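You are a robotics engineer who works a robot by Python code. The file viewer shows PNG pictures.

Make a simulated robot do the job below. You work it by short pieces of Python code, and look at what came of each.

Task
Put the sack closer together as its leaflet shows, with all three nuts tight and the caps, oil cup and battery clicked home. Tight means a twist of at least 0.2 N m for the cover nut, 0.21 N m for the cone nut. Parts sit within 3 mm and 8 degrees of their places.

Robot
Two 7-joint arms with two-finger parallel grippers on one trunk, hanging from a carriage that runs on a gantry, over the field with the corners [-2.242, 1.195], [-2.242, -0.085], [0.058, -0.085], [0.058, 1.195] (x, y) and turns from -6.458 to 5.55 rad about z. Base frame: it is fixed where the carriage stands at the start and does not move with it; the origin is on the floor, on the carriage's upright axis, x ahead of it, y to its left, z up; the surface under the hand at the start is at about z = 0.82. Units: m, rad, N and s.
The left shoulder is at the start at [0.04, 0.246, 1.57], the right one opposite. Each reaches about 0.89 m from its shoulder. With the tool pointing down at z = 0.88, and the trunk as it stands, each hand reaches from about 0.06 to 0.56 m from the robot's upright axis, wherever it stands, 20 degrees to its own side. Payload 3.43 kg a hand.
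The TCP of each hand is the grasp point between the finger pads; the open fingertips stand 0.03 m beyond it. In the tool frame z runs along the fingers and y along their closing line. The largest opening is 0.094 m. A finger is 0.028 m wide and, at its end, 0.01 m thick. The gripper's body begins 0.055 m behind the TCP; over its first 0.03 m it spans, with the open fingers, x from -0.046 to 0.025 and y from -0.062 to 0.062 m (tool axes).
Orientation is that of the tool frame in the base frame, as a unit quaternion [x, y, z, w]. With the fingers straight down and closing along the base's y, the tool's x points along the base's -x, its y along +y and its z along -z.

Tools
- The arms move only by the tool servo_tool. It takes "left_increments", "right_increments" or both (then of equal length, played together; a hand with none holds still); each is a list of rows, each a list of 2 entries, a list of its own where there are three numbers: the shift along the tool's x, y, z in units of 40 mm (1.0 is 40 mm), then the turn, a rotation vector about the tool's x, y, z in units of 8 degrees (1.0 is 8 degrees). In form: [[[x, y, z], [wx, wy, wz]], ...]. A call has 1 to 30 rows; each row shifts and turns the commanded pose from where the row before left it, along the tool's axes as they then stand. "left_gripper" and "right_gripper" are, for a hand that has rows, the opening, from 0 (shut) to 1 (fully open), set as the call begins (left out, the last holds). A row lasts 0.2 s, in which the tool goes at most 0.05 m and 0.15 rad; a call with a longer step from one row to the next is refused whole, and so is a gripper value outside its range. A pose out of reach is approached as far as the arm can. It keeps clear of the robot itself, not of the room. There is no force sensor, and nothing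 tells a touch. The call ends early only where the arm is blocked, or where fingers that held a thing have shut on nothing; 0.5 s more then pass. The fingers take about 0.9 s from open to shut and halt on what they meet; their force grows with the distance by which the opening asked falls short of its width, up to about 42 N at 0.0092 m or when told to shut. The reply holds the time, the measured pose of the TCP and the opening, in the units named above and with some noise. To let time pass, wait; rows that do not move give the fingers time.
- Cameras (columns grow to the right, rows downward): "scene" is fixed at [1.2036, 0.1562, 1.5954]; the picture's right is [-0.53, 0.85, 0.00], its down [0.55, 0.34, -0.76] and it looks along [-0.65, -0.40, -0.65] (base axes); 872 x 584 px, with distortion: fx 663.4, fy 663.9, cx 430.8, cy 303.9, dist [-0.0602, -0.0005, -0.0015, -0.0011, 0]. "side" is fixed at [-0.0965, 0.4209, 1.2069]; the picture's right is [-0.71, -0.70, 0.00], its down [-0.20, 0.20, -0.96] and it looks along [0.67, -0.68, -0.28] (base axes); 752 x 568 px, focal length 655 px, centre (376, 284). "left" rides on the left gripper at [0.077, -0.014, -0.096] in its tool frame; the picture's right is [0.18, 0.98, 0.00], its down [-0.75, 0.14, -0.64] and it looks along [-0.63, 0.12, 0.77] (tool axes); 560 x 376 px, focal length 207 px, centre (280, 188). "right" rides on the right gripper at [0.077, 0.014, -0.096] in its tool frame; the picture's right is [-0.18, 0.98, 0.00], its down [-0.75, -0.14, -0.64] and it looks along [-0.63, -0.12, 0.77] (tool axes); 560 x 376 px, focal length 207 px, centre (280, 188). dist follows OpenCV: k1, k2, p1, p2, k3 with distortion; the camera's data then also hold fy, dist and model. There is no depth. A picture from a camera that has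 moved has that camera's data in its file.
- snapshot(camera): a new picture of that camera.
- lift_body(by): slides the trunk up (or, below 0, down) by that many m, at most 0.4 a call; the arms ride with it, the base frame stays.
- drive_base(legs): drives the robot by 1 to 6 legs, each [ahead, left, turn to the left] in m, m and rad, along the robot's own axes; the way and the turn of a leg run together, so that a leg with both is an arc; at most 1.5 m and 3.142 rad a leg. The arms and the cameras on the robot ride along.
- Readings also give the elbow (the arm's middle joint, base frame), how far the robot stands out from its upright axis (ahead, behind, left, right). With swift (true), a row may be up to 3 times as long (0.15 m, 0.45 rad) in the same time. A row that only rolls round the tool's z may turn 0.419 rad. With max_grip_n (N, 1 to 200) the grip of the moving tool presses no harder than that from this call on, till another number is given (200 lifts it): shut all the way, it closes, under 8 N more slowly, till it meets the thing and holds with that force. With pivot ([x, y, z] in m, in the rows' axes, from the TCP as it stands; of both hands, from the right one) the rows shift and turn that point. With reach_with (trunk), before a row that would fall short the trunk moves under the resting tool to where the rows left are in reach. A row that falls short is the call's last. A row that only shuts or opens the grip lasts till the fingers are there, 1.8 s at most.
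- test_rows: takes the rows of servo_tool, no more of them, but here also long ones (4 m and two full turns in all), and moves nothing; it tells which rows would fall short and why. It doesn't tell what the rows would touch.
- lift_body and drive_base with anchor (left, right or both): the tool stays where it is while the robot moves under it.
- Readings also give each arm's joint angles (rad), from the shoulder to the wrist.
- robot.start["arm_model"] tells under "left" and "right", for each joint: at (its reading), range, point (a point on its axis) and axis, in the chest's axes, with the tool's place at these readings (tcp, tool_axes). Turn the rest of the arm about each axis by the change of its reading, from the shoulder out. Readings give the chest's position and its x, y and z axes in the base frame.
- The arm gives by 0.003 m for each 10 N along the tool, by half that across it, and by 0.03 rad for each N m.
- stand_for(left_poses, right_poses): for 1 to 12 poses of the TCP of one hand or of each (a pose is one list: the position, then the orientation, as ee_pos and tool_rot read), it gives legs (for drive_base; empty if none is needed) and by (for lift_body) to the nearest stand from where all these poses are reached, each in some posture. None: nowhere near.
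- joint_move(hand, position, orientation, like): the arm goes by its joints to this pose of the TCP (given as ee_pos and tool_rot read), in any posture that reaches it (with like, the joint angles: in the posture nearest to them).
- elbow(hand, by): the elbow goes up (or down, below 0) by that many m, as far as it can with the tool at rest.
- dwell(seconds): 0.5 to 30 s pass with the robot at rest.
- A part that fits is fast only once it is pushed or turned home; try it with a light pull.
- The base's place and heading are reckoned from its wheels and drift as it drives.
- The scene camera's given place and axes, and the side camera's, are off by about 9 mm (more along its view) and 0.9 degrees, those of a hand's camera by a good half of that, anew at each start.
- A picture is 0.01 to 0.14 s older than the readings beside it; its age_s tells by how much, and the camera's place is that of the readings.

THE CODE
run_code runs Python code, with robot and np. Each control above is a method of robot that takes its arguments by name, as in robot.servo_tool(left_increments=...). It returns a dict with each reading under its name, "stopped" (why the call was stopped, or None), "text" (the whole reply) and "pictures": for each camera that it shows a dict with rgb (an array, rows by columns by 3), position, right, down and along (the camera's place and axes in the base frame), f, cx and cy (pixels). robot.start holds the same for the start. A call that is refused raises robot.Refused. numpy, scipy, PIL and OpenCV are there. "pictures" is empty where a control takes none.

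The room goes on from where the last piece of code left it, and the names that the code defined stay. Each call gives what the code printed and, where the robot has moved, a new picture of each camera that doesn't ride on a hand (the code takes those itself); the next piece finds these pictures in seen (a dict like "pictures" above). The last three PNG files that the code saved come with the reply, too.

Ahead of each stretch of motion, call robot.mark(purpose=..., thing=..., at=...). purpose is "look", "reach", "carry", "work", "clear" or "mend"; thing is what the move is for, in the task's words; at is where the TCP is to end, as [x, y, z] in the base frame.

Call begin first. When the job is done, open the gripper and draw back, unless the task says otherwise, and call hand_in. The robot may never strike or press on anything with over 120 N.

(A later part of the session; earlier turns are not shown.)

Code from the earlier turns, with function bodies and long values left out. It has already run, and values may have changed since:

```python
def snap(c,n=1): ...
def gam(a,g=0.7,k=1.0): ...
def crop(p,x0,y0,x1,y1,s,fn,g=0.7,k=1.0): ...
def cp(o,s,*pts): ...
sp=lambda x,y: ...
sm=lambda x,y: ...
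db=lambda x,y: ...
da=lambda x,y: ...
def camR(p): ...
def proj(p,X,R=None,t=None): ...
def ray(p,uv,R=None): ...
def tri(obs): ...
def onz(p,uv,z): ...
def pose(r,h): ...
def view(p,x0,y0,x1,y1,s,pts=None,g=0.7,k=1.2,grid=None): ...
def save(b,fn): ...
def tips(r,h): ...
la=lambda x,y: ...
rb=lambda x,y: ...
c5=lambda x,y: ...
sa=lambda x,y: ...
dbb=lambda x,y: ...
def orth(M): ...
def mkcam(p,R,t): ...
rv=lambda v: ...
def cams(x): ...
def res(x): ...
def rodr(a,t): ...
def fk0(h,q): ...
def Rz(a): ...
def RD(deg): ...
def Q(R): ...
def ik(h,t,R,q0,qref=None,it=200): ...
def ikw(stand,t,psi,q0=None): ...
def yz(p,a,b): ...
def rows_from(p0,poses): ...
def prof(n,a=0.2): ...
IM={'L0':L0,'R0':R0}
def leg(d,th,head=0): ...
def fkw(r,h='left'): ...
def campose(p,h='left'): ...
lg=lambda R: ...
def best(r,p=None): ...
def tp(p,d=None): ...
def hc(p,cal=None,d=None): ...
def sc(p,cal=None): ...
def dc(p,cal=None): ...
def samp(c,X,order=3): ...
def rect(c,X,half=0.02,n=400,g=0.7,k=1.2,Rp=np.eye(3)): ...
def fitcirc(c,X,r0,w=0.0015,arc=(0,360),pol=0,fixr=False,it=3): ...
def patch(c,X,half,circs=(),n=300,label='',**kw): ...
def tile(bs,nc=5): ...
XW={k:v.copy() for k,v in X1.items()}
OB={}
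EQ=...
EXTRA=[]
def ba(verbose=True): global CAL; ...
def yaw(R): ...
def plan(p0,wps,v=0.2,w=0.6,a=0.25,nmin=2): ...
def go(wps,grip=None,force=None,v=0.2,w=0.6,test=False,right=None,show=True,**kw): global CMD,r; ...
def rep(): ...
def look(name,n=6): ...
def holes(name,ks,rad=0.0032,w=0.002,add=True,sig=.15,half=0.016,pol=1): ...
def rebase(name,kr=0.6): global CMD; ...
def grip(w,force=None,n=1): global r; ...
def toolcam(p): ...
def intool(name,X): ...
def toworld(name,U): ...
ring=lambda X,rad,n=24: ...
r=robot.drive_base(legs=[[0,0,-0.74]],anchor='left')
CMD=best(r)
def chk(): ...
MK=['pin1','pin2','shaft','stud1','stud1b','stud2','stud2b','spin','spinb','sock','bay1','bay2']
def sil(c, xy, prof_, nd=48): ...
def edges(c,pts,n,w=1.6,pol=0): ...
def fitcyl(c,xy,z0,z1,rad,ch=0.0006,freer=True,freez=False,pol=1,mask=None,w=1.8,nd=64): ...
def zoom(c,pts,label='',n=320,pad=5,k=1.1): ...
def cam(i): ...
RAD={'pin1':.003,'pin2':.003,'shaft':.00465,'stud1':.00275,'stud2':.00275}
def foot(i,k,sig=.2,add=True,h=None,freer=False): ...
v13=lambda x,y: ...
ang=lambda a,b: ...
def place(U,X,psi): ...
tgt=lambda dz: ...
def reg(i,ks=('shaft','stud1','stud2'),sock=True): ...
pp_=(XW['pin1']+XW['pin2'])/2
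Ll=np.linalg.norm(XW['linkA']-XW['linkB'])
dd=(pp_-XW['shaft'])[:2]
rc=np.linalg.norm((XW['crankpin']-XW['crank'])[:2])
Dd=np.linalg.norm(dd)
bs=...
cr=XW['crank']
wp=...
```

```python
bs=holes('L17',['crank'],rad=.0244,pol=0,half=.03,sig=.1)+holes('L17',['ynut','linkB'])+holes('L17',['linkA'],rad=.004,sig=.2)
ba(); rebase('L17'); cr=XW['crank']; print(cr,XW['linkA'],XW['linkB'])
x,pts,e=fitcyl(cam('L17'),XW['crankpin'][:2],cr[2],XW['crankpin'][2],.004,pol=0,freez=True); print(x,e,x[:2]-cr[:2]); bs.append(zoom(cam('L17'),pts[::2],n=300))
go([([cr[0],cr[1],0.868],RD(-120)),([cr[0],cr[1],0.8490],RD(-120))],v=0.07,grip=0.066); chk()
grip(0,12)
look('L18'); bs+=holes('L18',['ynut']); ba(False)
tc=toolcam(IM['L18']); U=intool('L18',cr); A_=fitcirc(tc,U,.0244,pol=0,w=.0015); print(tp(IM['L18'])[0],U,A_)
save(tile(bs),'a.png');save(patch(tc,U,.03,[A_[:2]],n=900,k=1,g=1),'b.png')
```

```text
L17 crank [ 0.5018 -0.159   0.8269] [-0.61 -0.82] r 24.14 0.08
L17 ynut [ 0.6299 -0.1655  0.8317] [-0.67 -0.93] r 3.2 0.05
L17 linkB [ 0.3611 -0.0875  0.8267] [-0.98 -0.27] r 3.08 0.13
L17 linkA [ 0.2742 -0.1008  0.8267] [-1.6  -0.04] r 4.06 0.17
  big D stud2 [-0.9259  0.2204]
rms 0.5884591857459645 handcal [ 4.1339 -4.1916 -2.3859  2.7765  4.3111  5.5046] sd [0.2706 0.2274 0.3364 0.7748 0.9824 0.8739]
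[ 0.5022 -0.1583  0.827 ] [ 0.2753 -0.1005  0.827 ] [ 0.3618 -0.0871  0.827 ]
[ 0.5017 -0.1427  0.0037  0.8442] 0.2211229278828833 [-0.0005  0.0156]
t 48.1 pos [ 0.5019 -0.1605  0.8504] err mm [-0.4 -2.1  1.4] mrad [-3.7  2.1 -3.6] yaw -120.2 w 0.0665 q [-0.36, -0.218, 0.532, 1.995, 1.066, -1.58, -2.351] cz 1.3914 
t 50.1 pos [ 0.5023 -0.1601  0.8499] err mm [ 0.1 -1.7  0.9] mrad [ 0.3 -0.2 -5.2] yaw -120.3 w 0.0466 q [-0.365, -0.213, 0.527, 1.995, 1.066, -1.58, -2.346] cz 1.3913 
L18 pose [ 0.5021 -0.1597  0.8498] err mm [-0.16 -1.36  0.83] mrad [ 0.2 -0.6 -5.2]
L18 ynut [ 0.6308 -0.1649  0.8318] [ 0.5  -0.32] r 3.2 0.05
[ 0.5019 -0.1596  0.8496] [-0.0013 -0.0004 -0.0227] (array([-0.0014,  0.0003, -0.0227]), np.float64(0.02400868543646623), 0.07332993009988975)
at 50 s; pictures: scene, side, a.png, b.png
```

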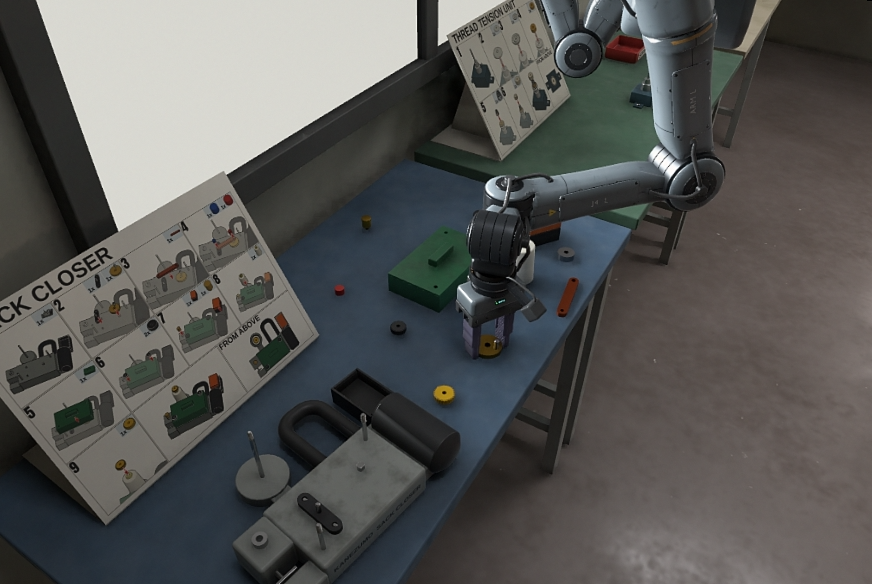

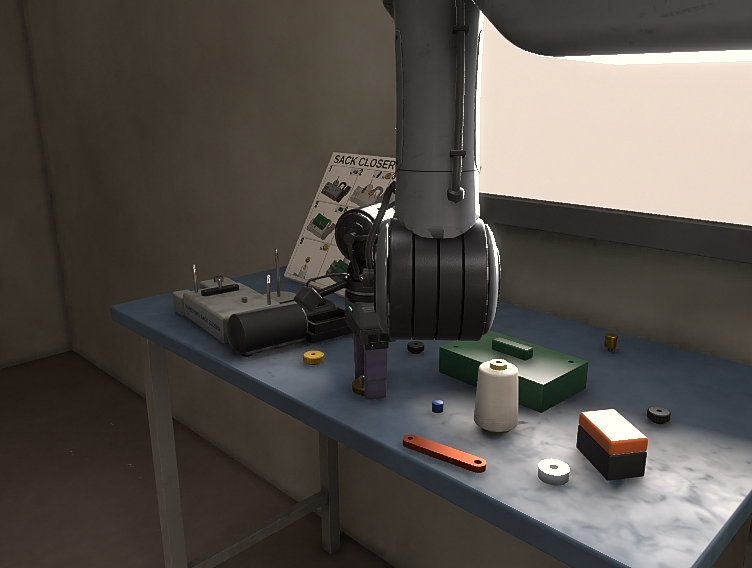

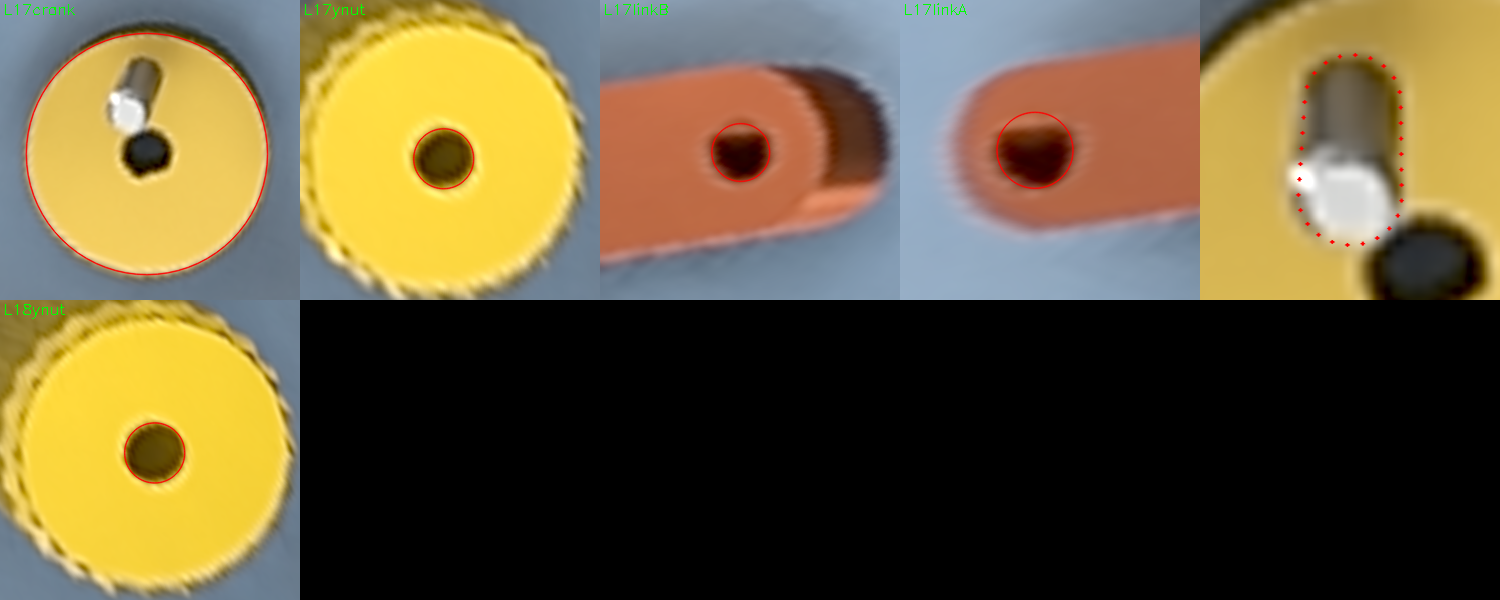

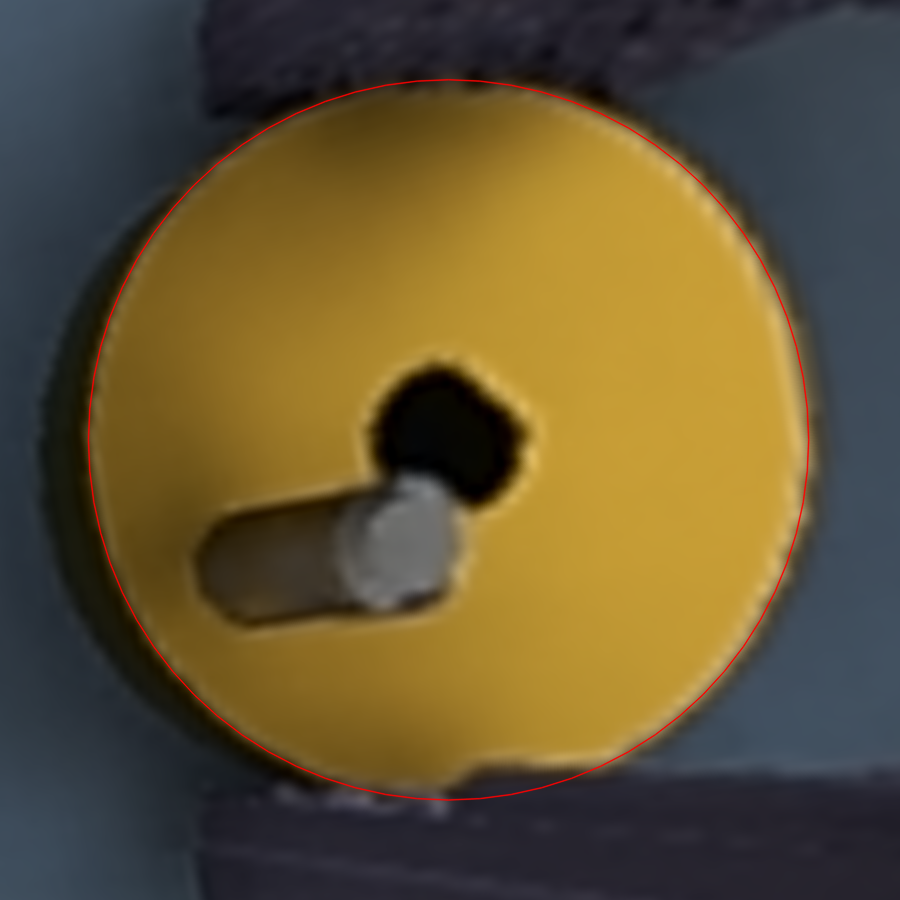

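```python
x,pts,e=fitcyl(tc,A_[0][:2]+[-.013,-.0085],U[2],U[2]+.0165,.0037,pol=0,freez=True); pa=np.degrees(np.arctan2(*(x[:2]-A_[0][:2])[::-1])); print(x,e,pa,np.linalg.norm(x[:2]-A_[0][:2]))
print('hole',fitcirc(tc,A_[0],.0052,pol=1,arc=(80,200),fixr=True,w=.001))
robot.mark(purpose='carry',thing='crank disc onto its shaft',at=[0.825,-0.175,0.90])
go([(CMD[0]+[0.001,0,0.015],RD(-119))],v=0.05); chk()
look('L19',3); A2=fitcirc(toolcam(IM['L19']),A_[0],.024,pol=0,w=.0015); print(A2)
if np.linalg.norm(A2[0]-A_[0])<0.0004:
    go([([0.53,-0.165,0.895],RD(-105)),([0.64,-0.175,0.94],RD(-55)),([0.73,-0.175,0.963],RD(-10)),([0.805,-0.178,0.963],RD(25))],v=0.12,w=0.6); chk()
    look('L20'); print(fitcirc(toolcam(IM['L20']),A_[0],.024,pol=0,w=.0015))
    save(view(IM['L20'],40,20,520,270,3.5,proj(hc(IM['L20']),np.array([XW[k] for k in MK])),k=1.0),'a.png')
```

```text
[-0.0144 -0.0083  0.0039 -0.0057] 0.13682316960840524 -146.7057180706893 0.015601351501624864
hole (array([-0.0014,  0.0001, -0.0227]), 0.0052, 0.038890737120664376)
t 51.2 pos [ 0.5013 -0.1602  0.8632] err mm [-1.9 -1.9 -0.8] mrad [ 0.5  0.  -4.1] yaw -119.2 w 0.0464 q [-0.417, -0.155, 0.463, 2.039, 1.079, -1.632, -2.258] cz 1.3913 
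L19 pose [ 0.5011 -0.1601  0.8631] err mm [-2.08 -1.73 -0.86] mrad [ 1.2 -0.1 -4.6]
(array([-0.0014,  0.0003, -0.0227]), np.float64(0.023997616438910564), 0.07362797296416801)
Traceback (most recent call last):
  File "code39", line 8, in <module>
    go([([0.53,-0.165,0.895],RD(-105)),([0.64,-0.175,0.94],RD(-55)),([0.73,-0.175,0.963],RD(-10)),([0.805,-0.178,0.963],RD(25))],v=0.12,w=0.6); chk()
    ~~^^^^^^^^^^^^^^^^^^^^^^^^^^^^^^^^^^^^^^^^^^^^^^^^^^^^^^^^^^^^^^^^^^^^^^^^^^^^^^^^^^^^^^^^^^^^^^^^^^^^^^^^^^^^^^^^^^^^^^^^^^^^^^^^^^^^^^^^
  File "code18", line 72, in go
    if 'every row' not in tt and 'reach_with' not in kw: raise ValueError(tt)
                                                         ^^^^^^^^^^^^^^^^^^^^
ValueError: left hand would fall short: row 12, 13, 14, 15, 16, 17, 18, 19, 20, 21, 22, 23 (row 12: the arm would meet the robot's body; short by 0.014 m and 0.122 rad; another posture of the arm reaches the last pose; with reach_with the robot looks for a place from which the rows are in reach)
at 51 s; pictures: scene, side
```

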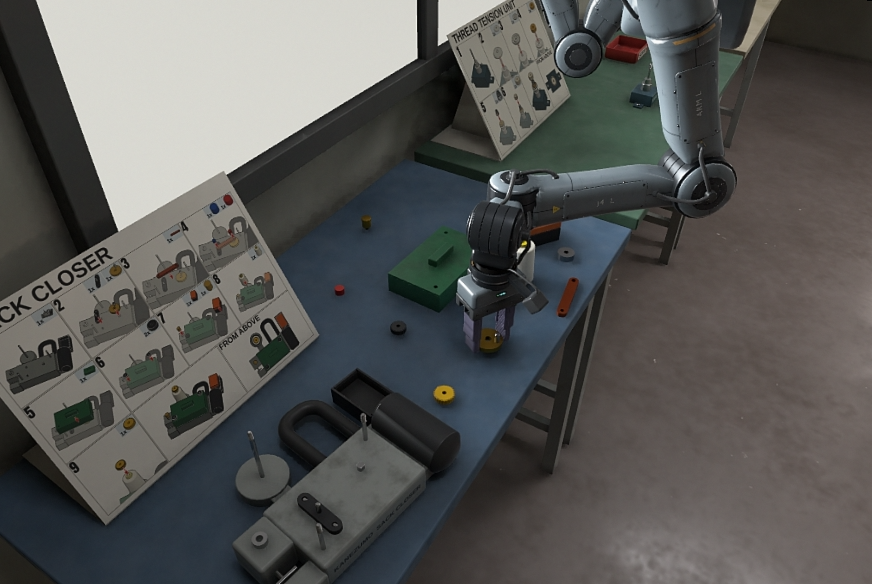

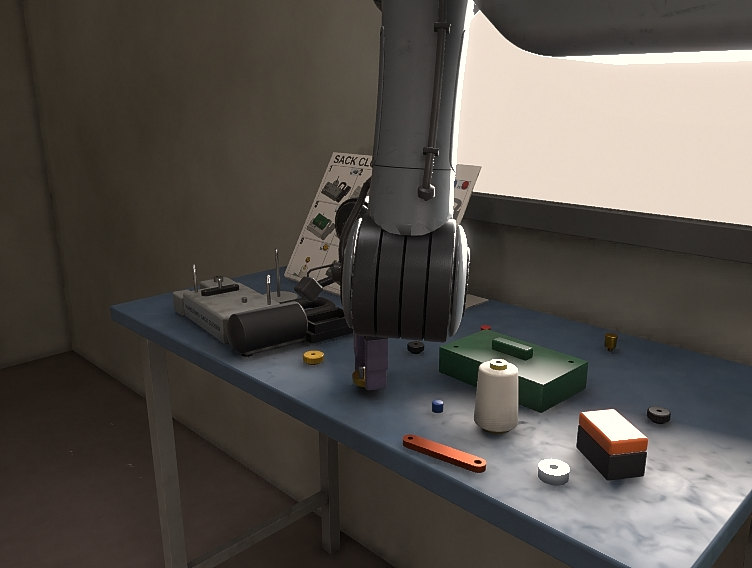

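```python
cands=[
[([0.53,-0.175,0.872],RD(-70)),([0.59,-0.20,0.878],RD(10)),([0.66,-0.185,0.935],RD(32)),([0.74,-0.175,0.961],RD(32)),([0.805,-0.178,0.961],RD(32))],
[([0.54,-0.17,0.895],RD(-117)),([0.65,-0.175,0.94],RD(-110)),([0.74,-0.175,0.961],RD(-95)),([0.82,-0.175,0.961],RD(-60)),([0.83,-0.175,0.955],RD(32))],
[([0.53,-0.175,0.868],RD(-50)),([0.58,-0.20,0.872],RD(20)),([0.66,-0.185,0.935],RD(45)),([0.74,-0.175,0.961],RD(50)),([0.805,-0.178,0.961],RD(40))],
]
for c_ in cands: go(c_,v=0.13,w=0.7,test=True)
```

```text
28 every row is in reach
28 left hand would fall short: row 22, 23, 24, 25, 26, 27 (row 22: the arm would meet the robot's body; short by 0.001 m and 0.07 rad; another posture of the arm reaches the last pose; with reach_with the robot looks for a place from which the rows are in reach)
29 every row is in reach
at 51 s; pictures: scene, side
```

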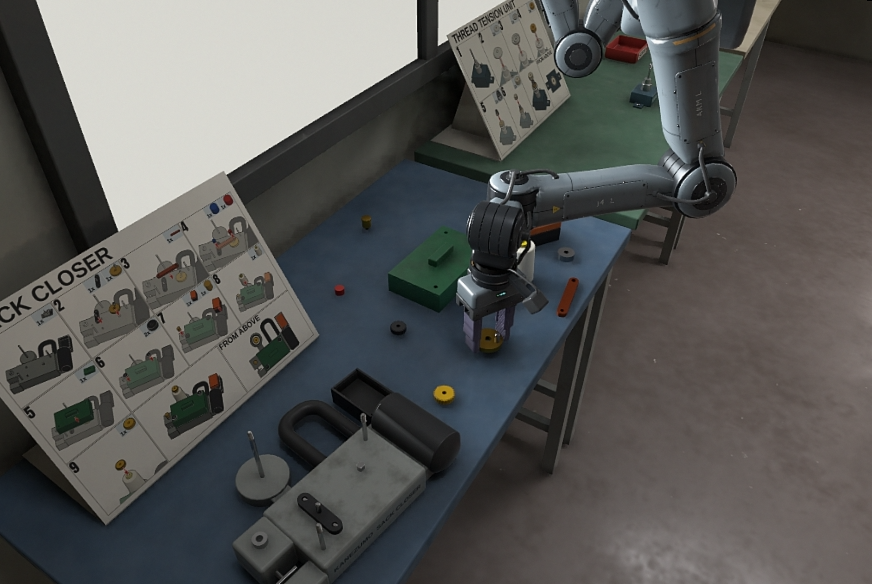

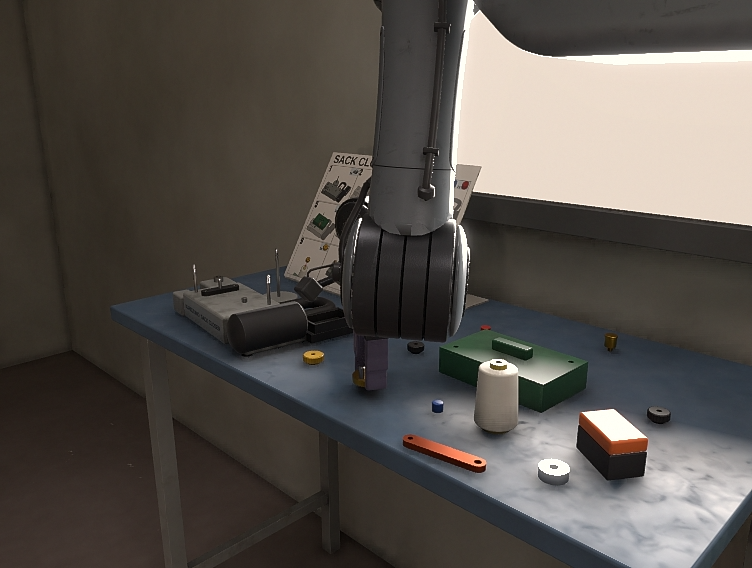

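```python
go(cands[0][:-1]+[([0.80,-0.175,0.961],RD(32)),([0.8255,-0.1745,0.945],RD(32))],v=0.13,w=0.7); chk()
look('L20'); print(fitcirc(toolcam(IM['L20']),A_[0],.024,pol=0,w=.0015))
MK+=['lev1','lev2']
save(view(IM['L20'],40,20,520,270,3.5,proj(hc(IM['L20']),np.array([XW[k] for k in MK])),k=1.0),'a.png')
def dring(X,rad,flat,psi,n=96):
    P_=ring([0,0,0],rad,n); P_[:,0]=np.minimum(P_[:,0],flat); return P_@Rz(np.radians(psi)).T+X
bs=[]
for i in('L13','L14','L15','L16','S','L7'):
    c=cam(i); X=XW['shaft']
    if i in('L13','L14','L15','L16'): print(i,fitcirc(c,X,.005,pol=-1,arc=(130,390),w=.0012))
    bs.append(zoom(c,proj(c,np.vstack([dring(X,.0049,.0039,81,24),dring(XW['shaftb'],.0049,.0039,81,24)])),i,n=500,pad=3))
print(XW['shaft'],XW['shaftb'])
save(tile(bs,3),'b.png')
```

```text
t 57.5 pos [ 0.8245 -0.1769  0.9439] err mm [-1.  -2.4 -1.1] mrad [-3.1  1.6 -3.7] yaw 31.8 w 0.0464 q [0.183, 0.48, 0.895, 1.216, 0.822, -1.772, 0.152] cz 1.3912 
L20 pose [ 0.8248 -0.1769  0.9438] err mm [-0.71 -2.39 -1.22] mrad [-3.7  1.3 -4.6]
(array([-0.0014,  0.0003, -0.0227]), np.float64(0.02380029552018058), 0.055012993316156056)
L13 (array([ 0.824 , -0.1753,  0.8756]), np.float64(0.004743408209286789), 0.06589767085346043)
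L14 (array([ 0.8238, -0.1754,  0.8756]), np.float64(0.004761931628725354), 0.049924291869893445)
L15 (array([ 0.8237, -0.1752,  0.8756]), np.float64(0.0048007747328754355), 0.064462785396179)
L16 (array([ 0.8236, -0.1754,  0.8756]), np.float64(0.004731612199171851), 0.06556068680057425)
[ 0.8243 -0.175   0.8756] [ 0.8243 -0.175   0.8686]
at 57 s; pictures: scene, side, a.png, b.png
```

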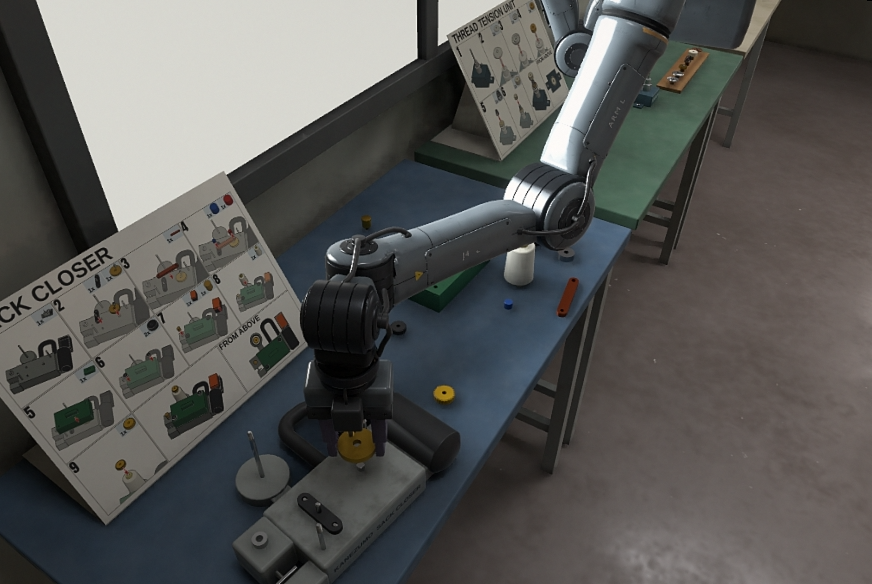

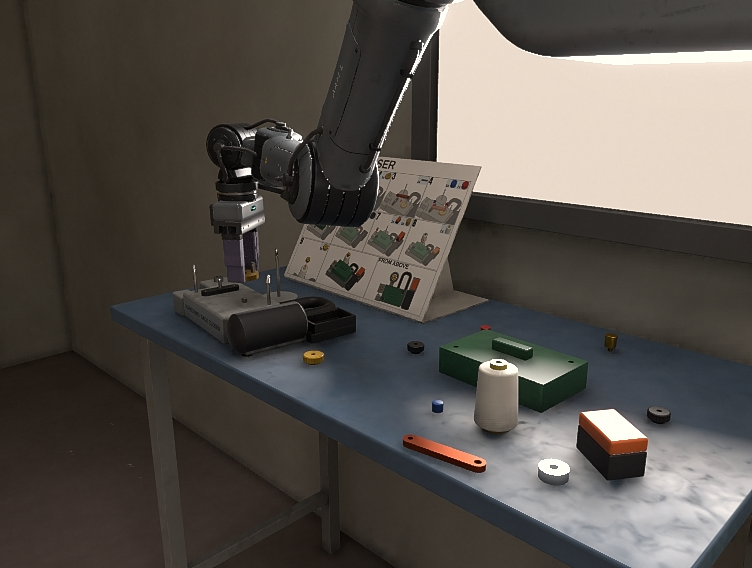

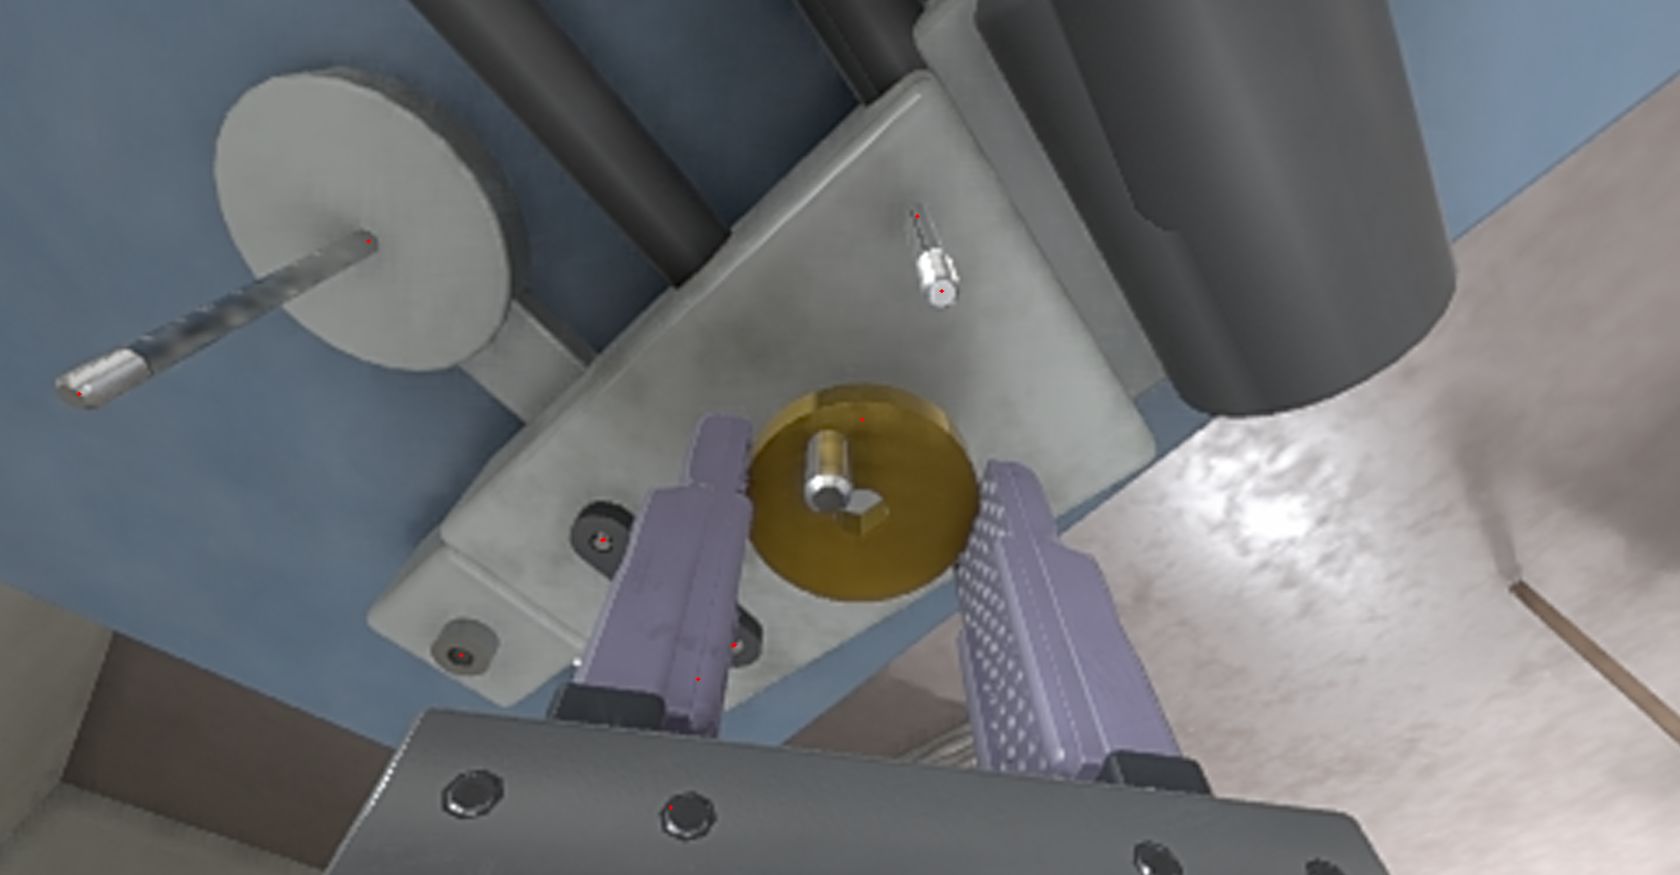

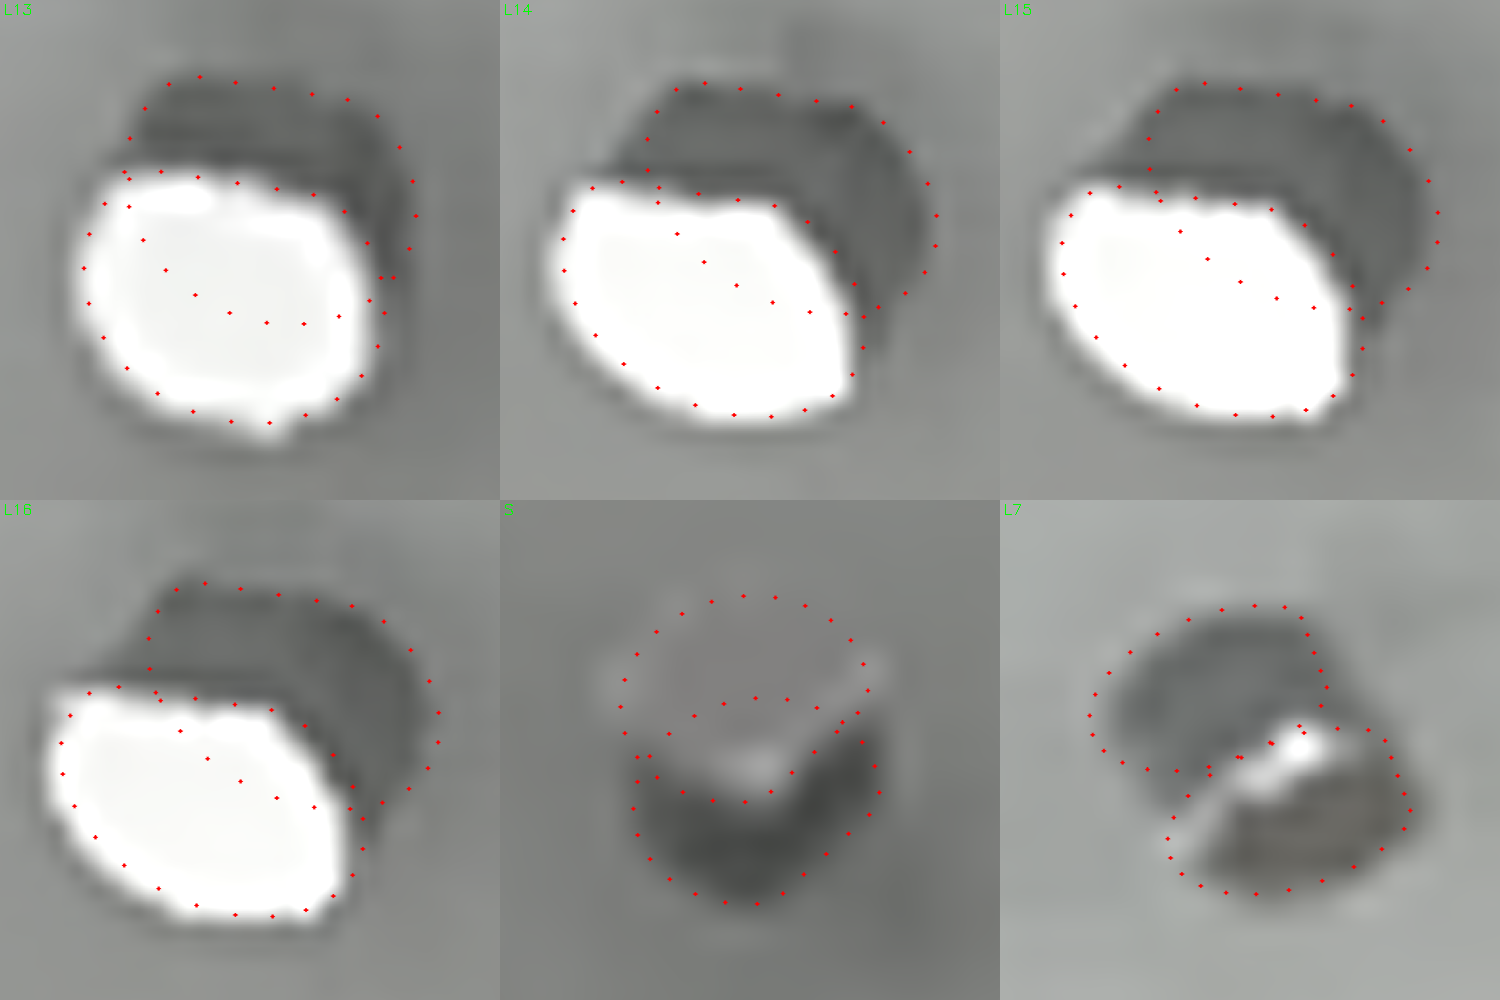

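```python
RAD['spin']=.00275
def top(i,k,rad=.0026,pol=0,sig=.25): return holes(i,[k],rad=rad,w=.0012,pol=pol,sig=sig,half=.008)
bs=holes('L20',['sock'],rad=.0042)+holes('L20',['lev2'],rad=.0033,w=.0009,sig=.25)
OB['L20','stud2']=(v13(942,292),.25); OB['L20','spin']=(v13(77,391),.4); OB['L20','spinb']=(v13(366,241.5),.4)
ba(); rebase('L20')
SH=lambda:XW['shaftb']+[-0.00015,0,0]
tc=toolcam(IM['L19']); U=intool('L18',XW['crank']); A_=fitcirc(tc,U,.024,pol=0,w=.0015); print(A_,SH())
PC=32.3
tgt=lambda dz:place(A_[0],np.r_[SH()[:2],0.8766+dz],PC)
go([tgt(0.022),tgt(0.0092)],v=0.05); chk()
look('L21'); bs+=holes('L21',['sock'],rad=.0042)
save(view(IM['L21'],40,20,520,270,3.5,proj(hc(IM['L21']),np.array([XW[k] for k in MK])),k=1.0),'a.png')
S1=snap('scene',6)
hw=toworld('L21',A_[0]); print('hand',(hw-SH())*1e3)
Y=fitcirc(sc(S1),hw,.024,pol=0,w=.0015,arc=(110,320)); print('scene',(Y[0]-SH())*1e3,Y[1:]); Y2=fitcirc(sc(S1),hw,.0052,pol=1,arc=(130,390)); print((Y2[0]-SH())*1e3,Y2[1:])
bs.append(patch(sc(S1),hw,.03,[Y[:2],Y2[:2]],k=1.8)); bs+=[patch(cam('L21'),XW[k],.008,[(XW[k],.003)]) for k in('stud2','spin','spinb','lev2')]
save(tile(bs,4),'b.png')
```

```text
L20 sock [ 0.9708 -0.2147  0.8776] [0.82 0.14] r 4.17 0.15
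L20 lev2 [ 0.9019 -0.204   0.8762] [1.32 0.39] r 3.51 0.13
  big D stud2 [-0.9474  0.2198]
rms 0.5865522451973662 handcal [ 4.0302 -4.2097 -2.3083  2.8019  4.5524  5.5121] sd [0.2224 0.1965 0.3085 0.7192 0.9112 0.816 ]
(array([-0.0014,  0.0003, -0.0227]), np.float64(0.023984588465103946), 0.0781713753978277) [ 0.8242 -0.175   0.8686]
t 58.9 pos [ 0.8259 -0.1749  0.9099] err mm [ 0.4 -0.4  1.4] mrad [-3.2  1.   1. ] yaw 32.4 w 0.0464 q [0.236, 0.449, 0.958, 1.126, 0.791, -1.649, 0.134] cz 1.3912 
L21 pose [ 0.8256 -0.1748  0.9093] err mm [ 0.1  -0.26  0.85] mrad [-4.1  1.7  0.4]
L21 sock [ 0.9701 -0.215   0.8776] [ 0.08 -0.28] r 3.84 0.25
hand [ 0.0587 -0.3569 18.0493]
scene [-1.8135 -3.3345 18.0493] (np.float64(0.021441647519027447), 0.5330204752458751)
[ 0.3755  0.0084 18.0493] (np.float64(0.0052399140593903035), 0.04644710241890948)
at 59 s; pictures: scene, side, a.png, b.png
```

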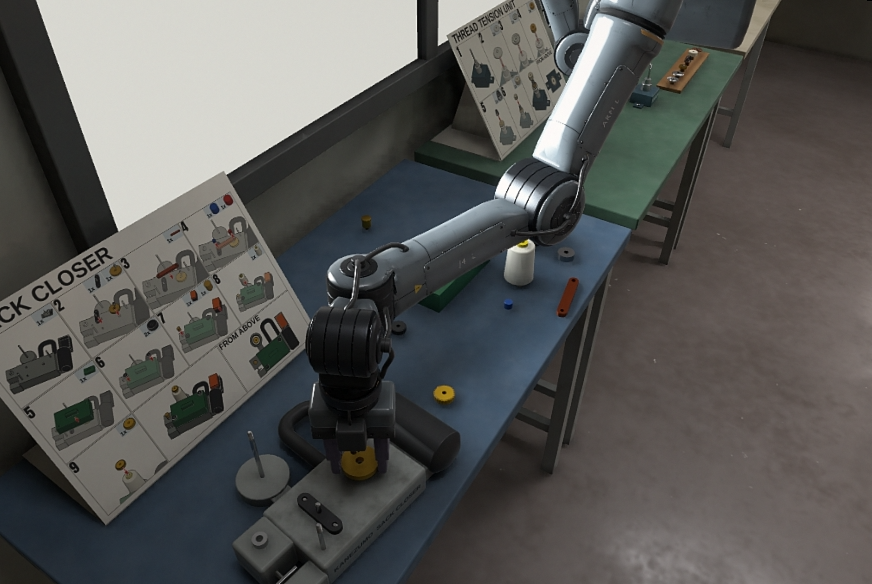

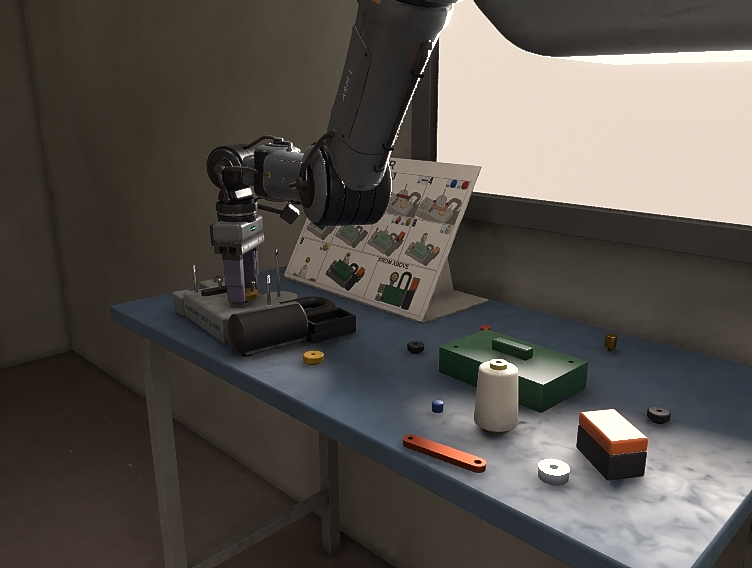

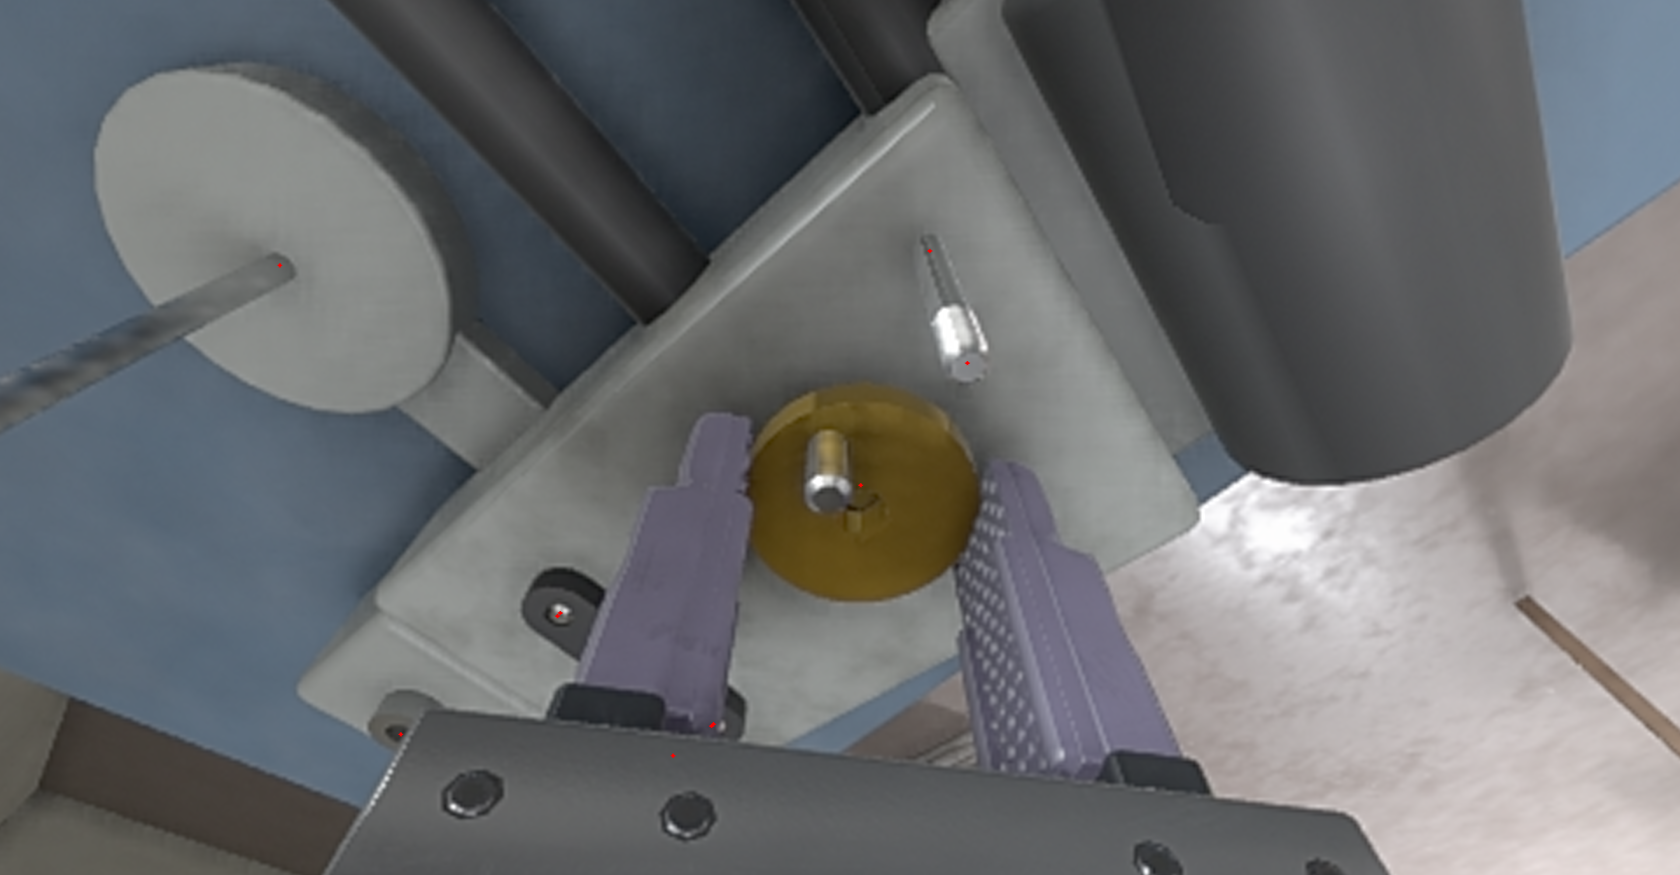

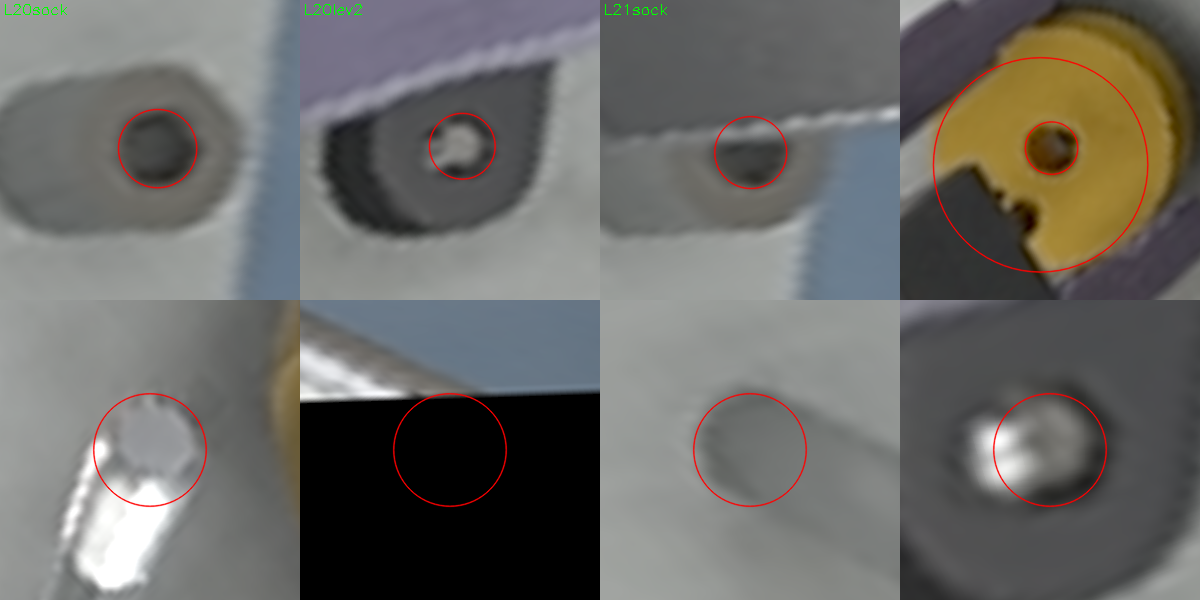

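```python
del OB['L21','sock']
rebase('L21',0.5); p=CMD[0]+[-0.00015,0.00015,0]
go([(p+[0,0,-0.0015],RD(PC)),(p+[0,0,-0.0068],RD(PC))],v=0.012); chk()
look('L22'); print(fitcirc(toolcam(IM['L22']),A_[0],.024,pol=0,w=.0015))
S1=snap('scene',4)
save(np.hstack([view(IM['L22'],240,110,340,210,8,k=1.3),view(S1,335,440,385,490,16,k=1.8)]),'a.png')
```

```text
t 59.9 pos [ 0.8245 -0.1742  0.9022] err mm [-0.9  0.5 -0.3] mrad [-2.8  1.3  1.6] yaw 32.4 w 0.0464 q [0.244, 0.442, 0.974, 1.108, 0.782, -1.623, 0.131] cz 1.3912 
L22 pose [ 0.8245 -0.1744  0.9017] err mm [-0.94  0.23 -0.8 ] mrad [-3.4  1.7  1.7]
(array([-0.0014,  0.0003, -0.0227]), np.float64(0.023838671887309957), 0.11588918887751376)
at 60 s; pictures: scene, side, a.png
```

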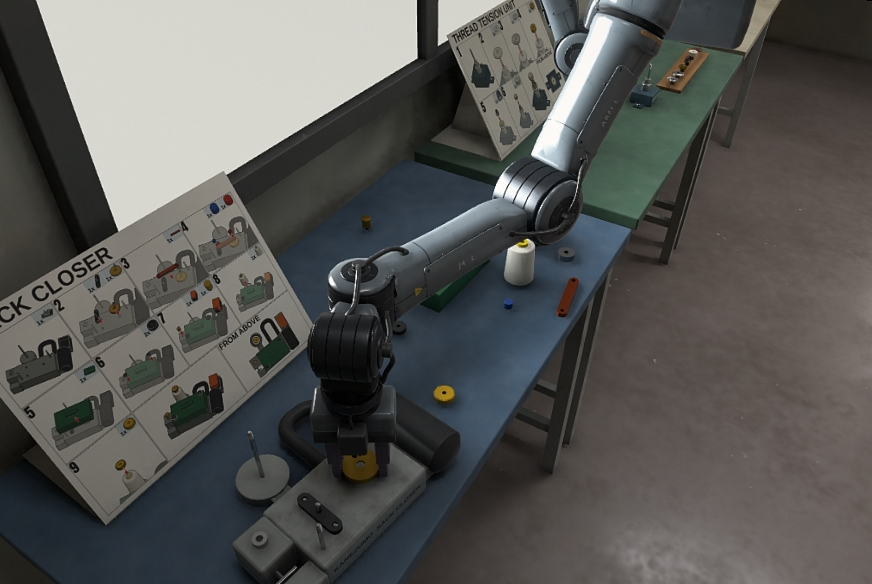

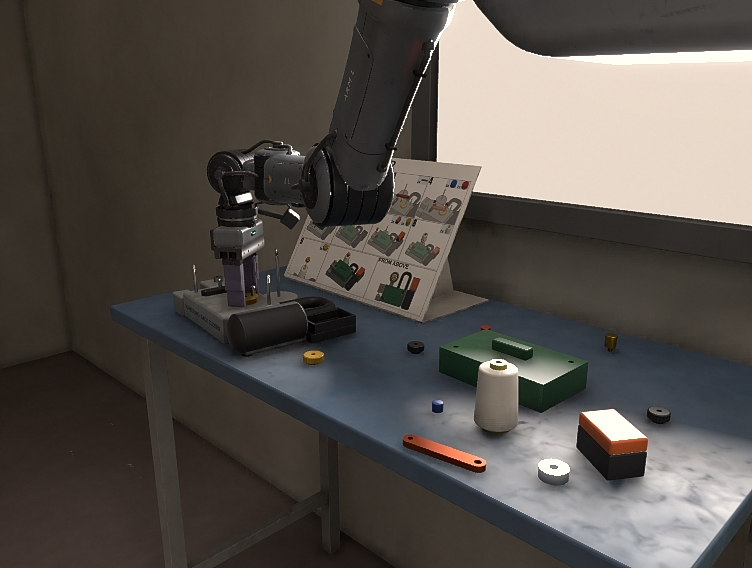

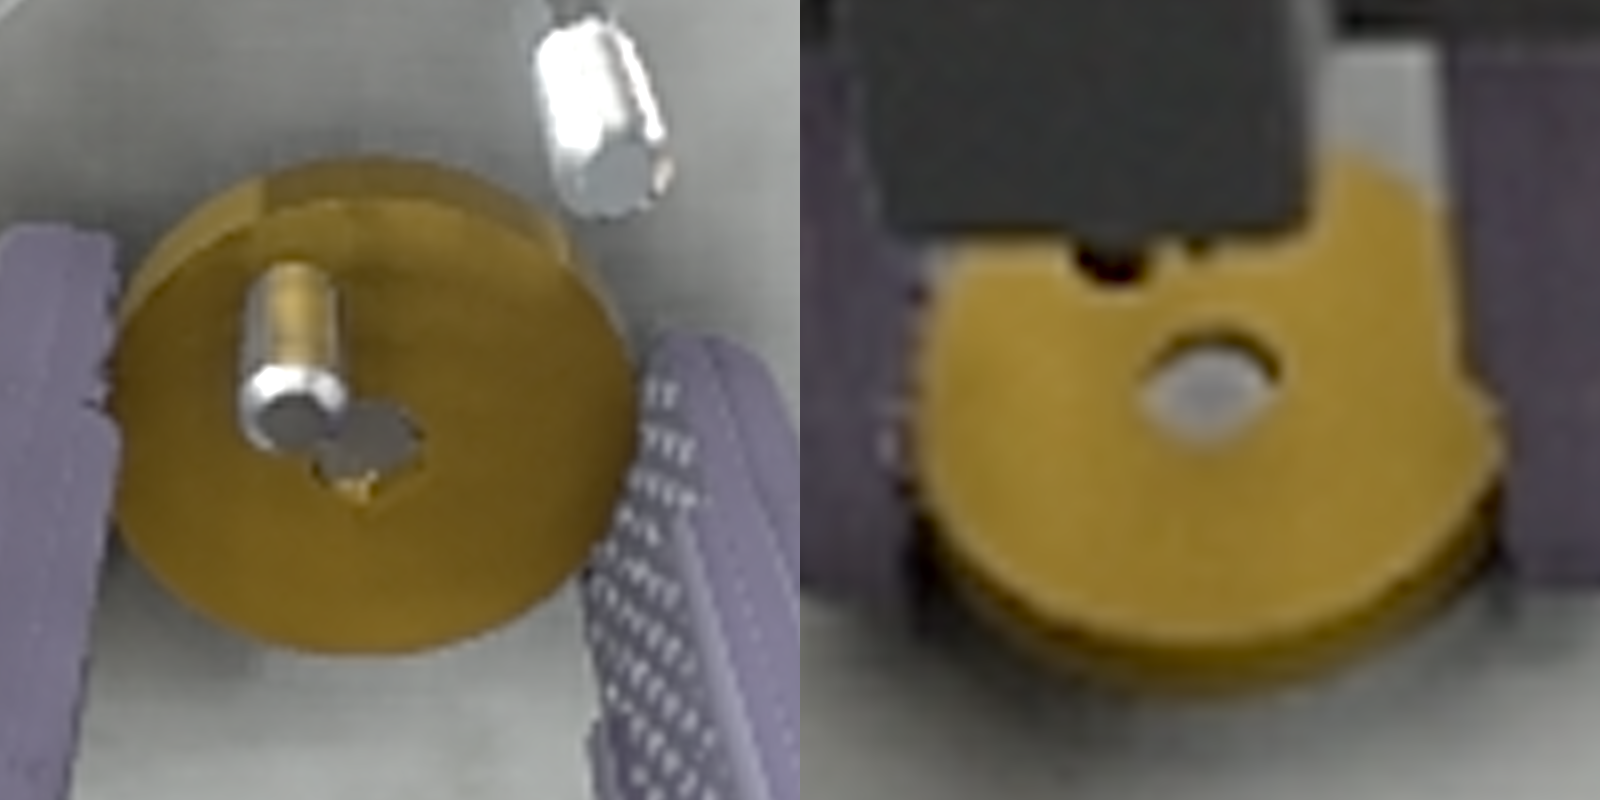

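```python
go([(CMD[0]+[0,0,-0.0033],CMD[1])],v=0.015); chk()
robot.mark(purpose='clear',thing='crank disc',at=[0.82,-0.17,0.96])
grip(0.060)
look('L23')
XW['cr2']=np.r_[SH()[:2],0.8767]; print(fitcirc(cam('L23'),XW['cr2'],.024,pol=0,w=.0015))
x,pts,e=fitcyl(cam('L23'),XW['cr2'][:2]+.0156*np.array([np.cos(-2),np.sin(-2)]),.8767,.8937,.0038,pol=0,freez=True); print(x,np.linalg.norm(x[:2]-((XW['lev1']+XW['lev2'])/2)[:2]))
save(view(IM['L23'],240,110,340,210,8,pts[::2],k=1.3),'a.png')
lm=(XW['linkA']+XW['linkB'])/2; pl_=ang('linkA','linkB'); print(lm,pl_,np.linalg.norm(XW['linkA']-XW['linkB']))
up=[(CMD[0]+[0,0.002,0.035],CMD[1]),([0.79,-0.155,0.961],RD(32)),([0.66,-0.16,0.935],RD(32))]
for mid in ([([0.5,-0.14,0.89],RD(28))],[([0.5,-0.16,0.89],RD(28)),([0.40,-0.12,0.89],RD(20))],[([0.5,-0.08,0.88],RD(28))]):
    go(up+mid+[([lm[0],lm[1],0.88],RD(pl_)),([lm[0],lm[1],0.849],RD(pl_))],test=True)
print(robot.stand_for(left_poses=[[lm[0],lm[1],z]+Q(RD(pl_)) for z in(0.849,0.9)])['text'])
```

```text
t 60.7 pos [ 0.825  -0.1742  0.8994] err mm [-0.4  0.5  0.2] mrad [-1.6  2.3  2.2] yaw 32.4 w 0.0464 q [0.248, 0.44, 0.976, 1.101, 0.78, -1.616, 0.133] cz 1.3913 
t 61.5 pos [ 0.826  -0.1745  0.8993] err mm [0.6 0.2 0. ] mrad [-0.2  0.3  2.4] yaw 32.4 w 0.0596 q [0.248, 0.442, 0.976, 1.098, 0.78, -1.613, 0.133] cz 1.3912 
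L23 pose [ 0.8259 -0.1739  0.8989] err mm [ 0.5  0.7 -0.3] mrad [-1.   0.4  2.1]
(array([ 0.8231, -0.1742,  0.8767]), np.float64(0.023822054841225435), 0.0899654773105123)
[ 0.8168 -0.1887  0.0038  0.8929] 0.0887246555759063
[ 0.3187 -0.0938  0.8271] 8.812989815889063 0.0874967529253105
17 left hand would fall short: row 14, 15, 16 (row 14: joint 2, 3 at its end (1 is at the shoulder); short by 0.006 m and 0.0 rad; another posture of the arm reaches the last pose; with reach_with the robot looks for a place from which the rows are in reach)
17 left hand would fall short: row 15, 16 (row 15: joint 2, 3 at its end (1 is at the shoulder); short by 0.04 m and 0.07 rad; another posture of the arm reaches the last pose; with reach_with the robot looks for a place from which the rows are in reach)
18 left hand would fall short: row 16, 17 (row 16: joint 2, 3 at its end (1 is at the shoulder); short by 0.038 m and 0.07 rad; another posture of the arm reaches the last pose; with reach_with the robot looks for a place from which the rows are in reach)
legs: [[0.0218, -0.0023, 0.0]]
by: 0.0
at 62 s; pictures: scene, side, a.png
```

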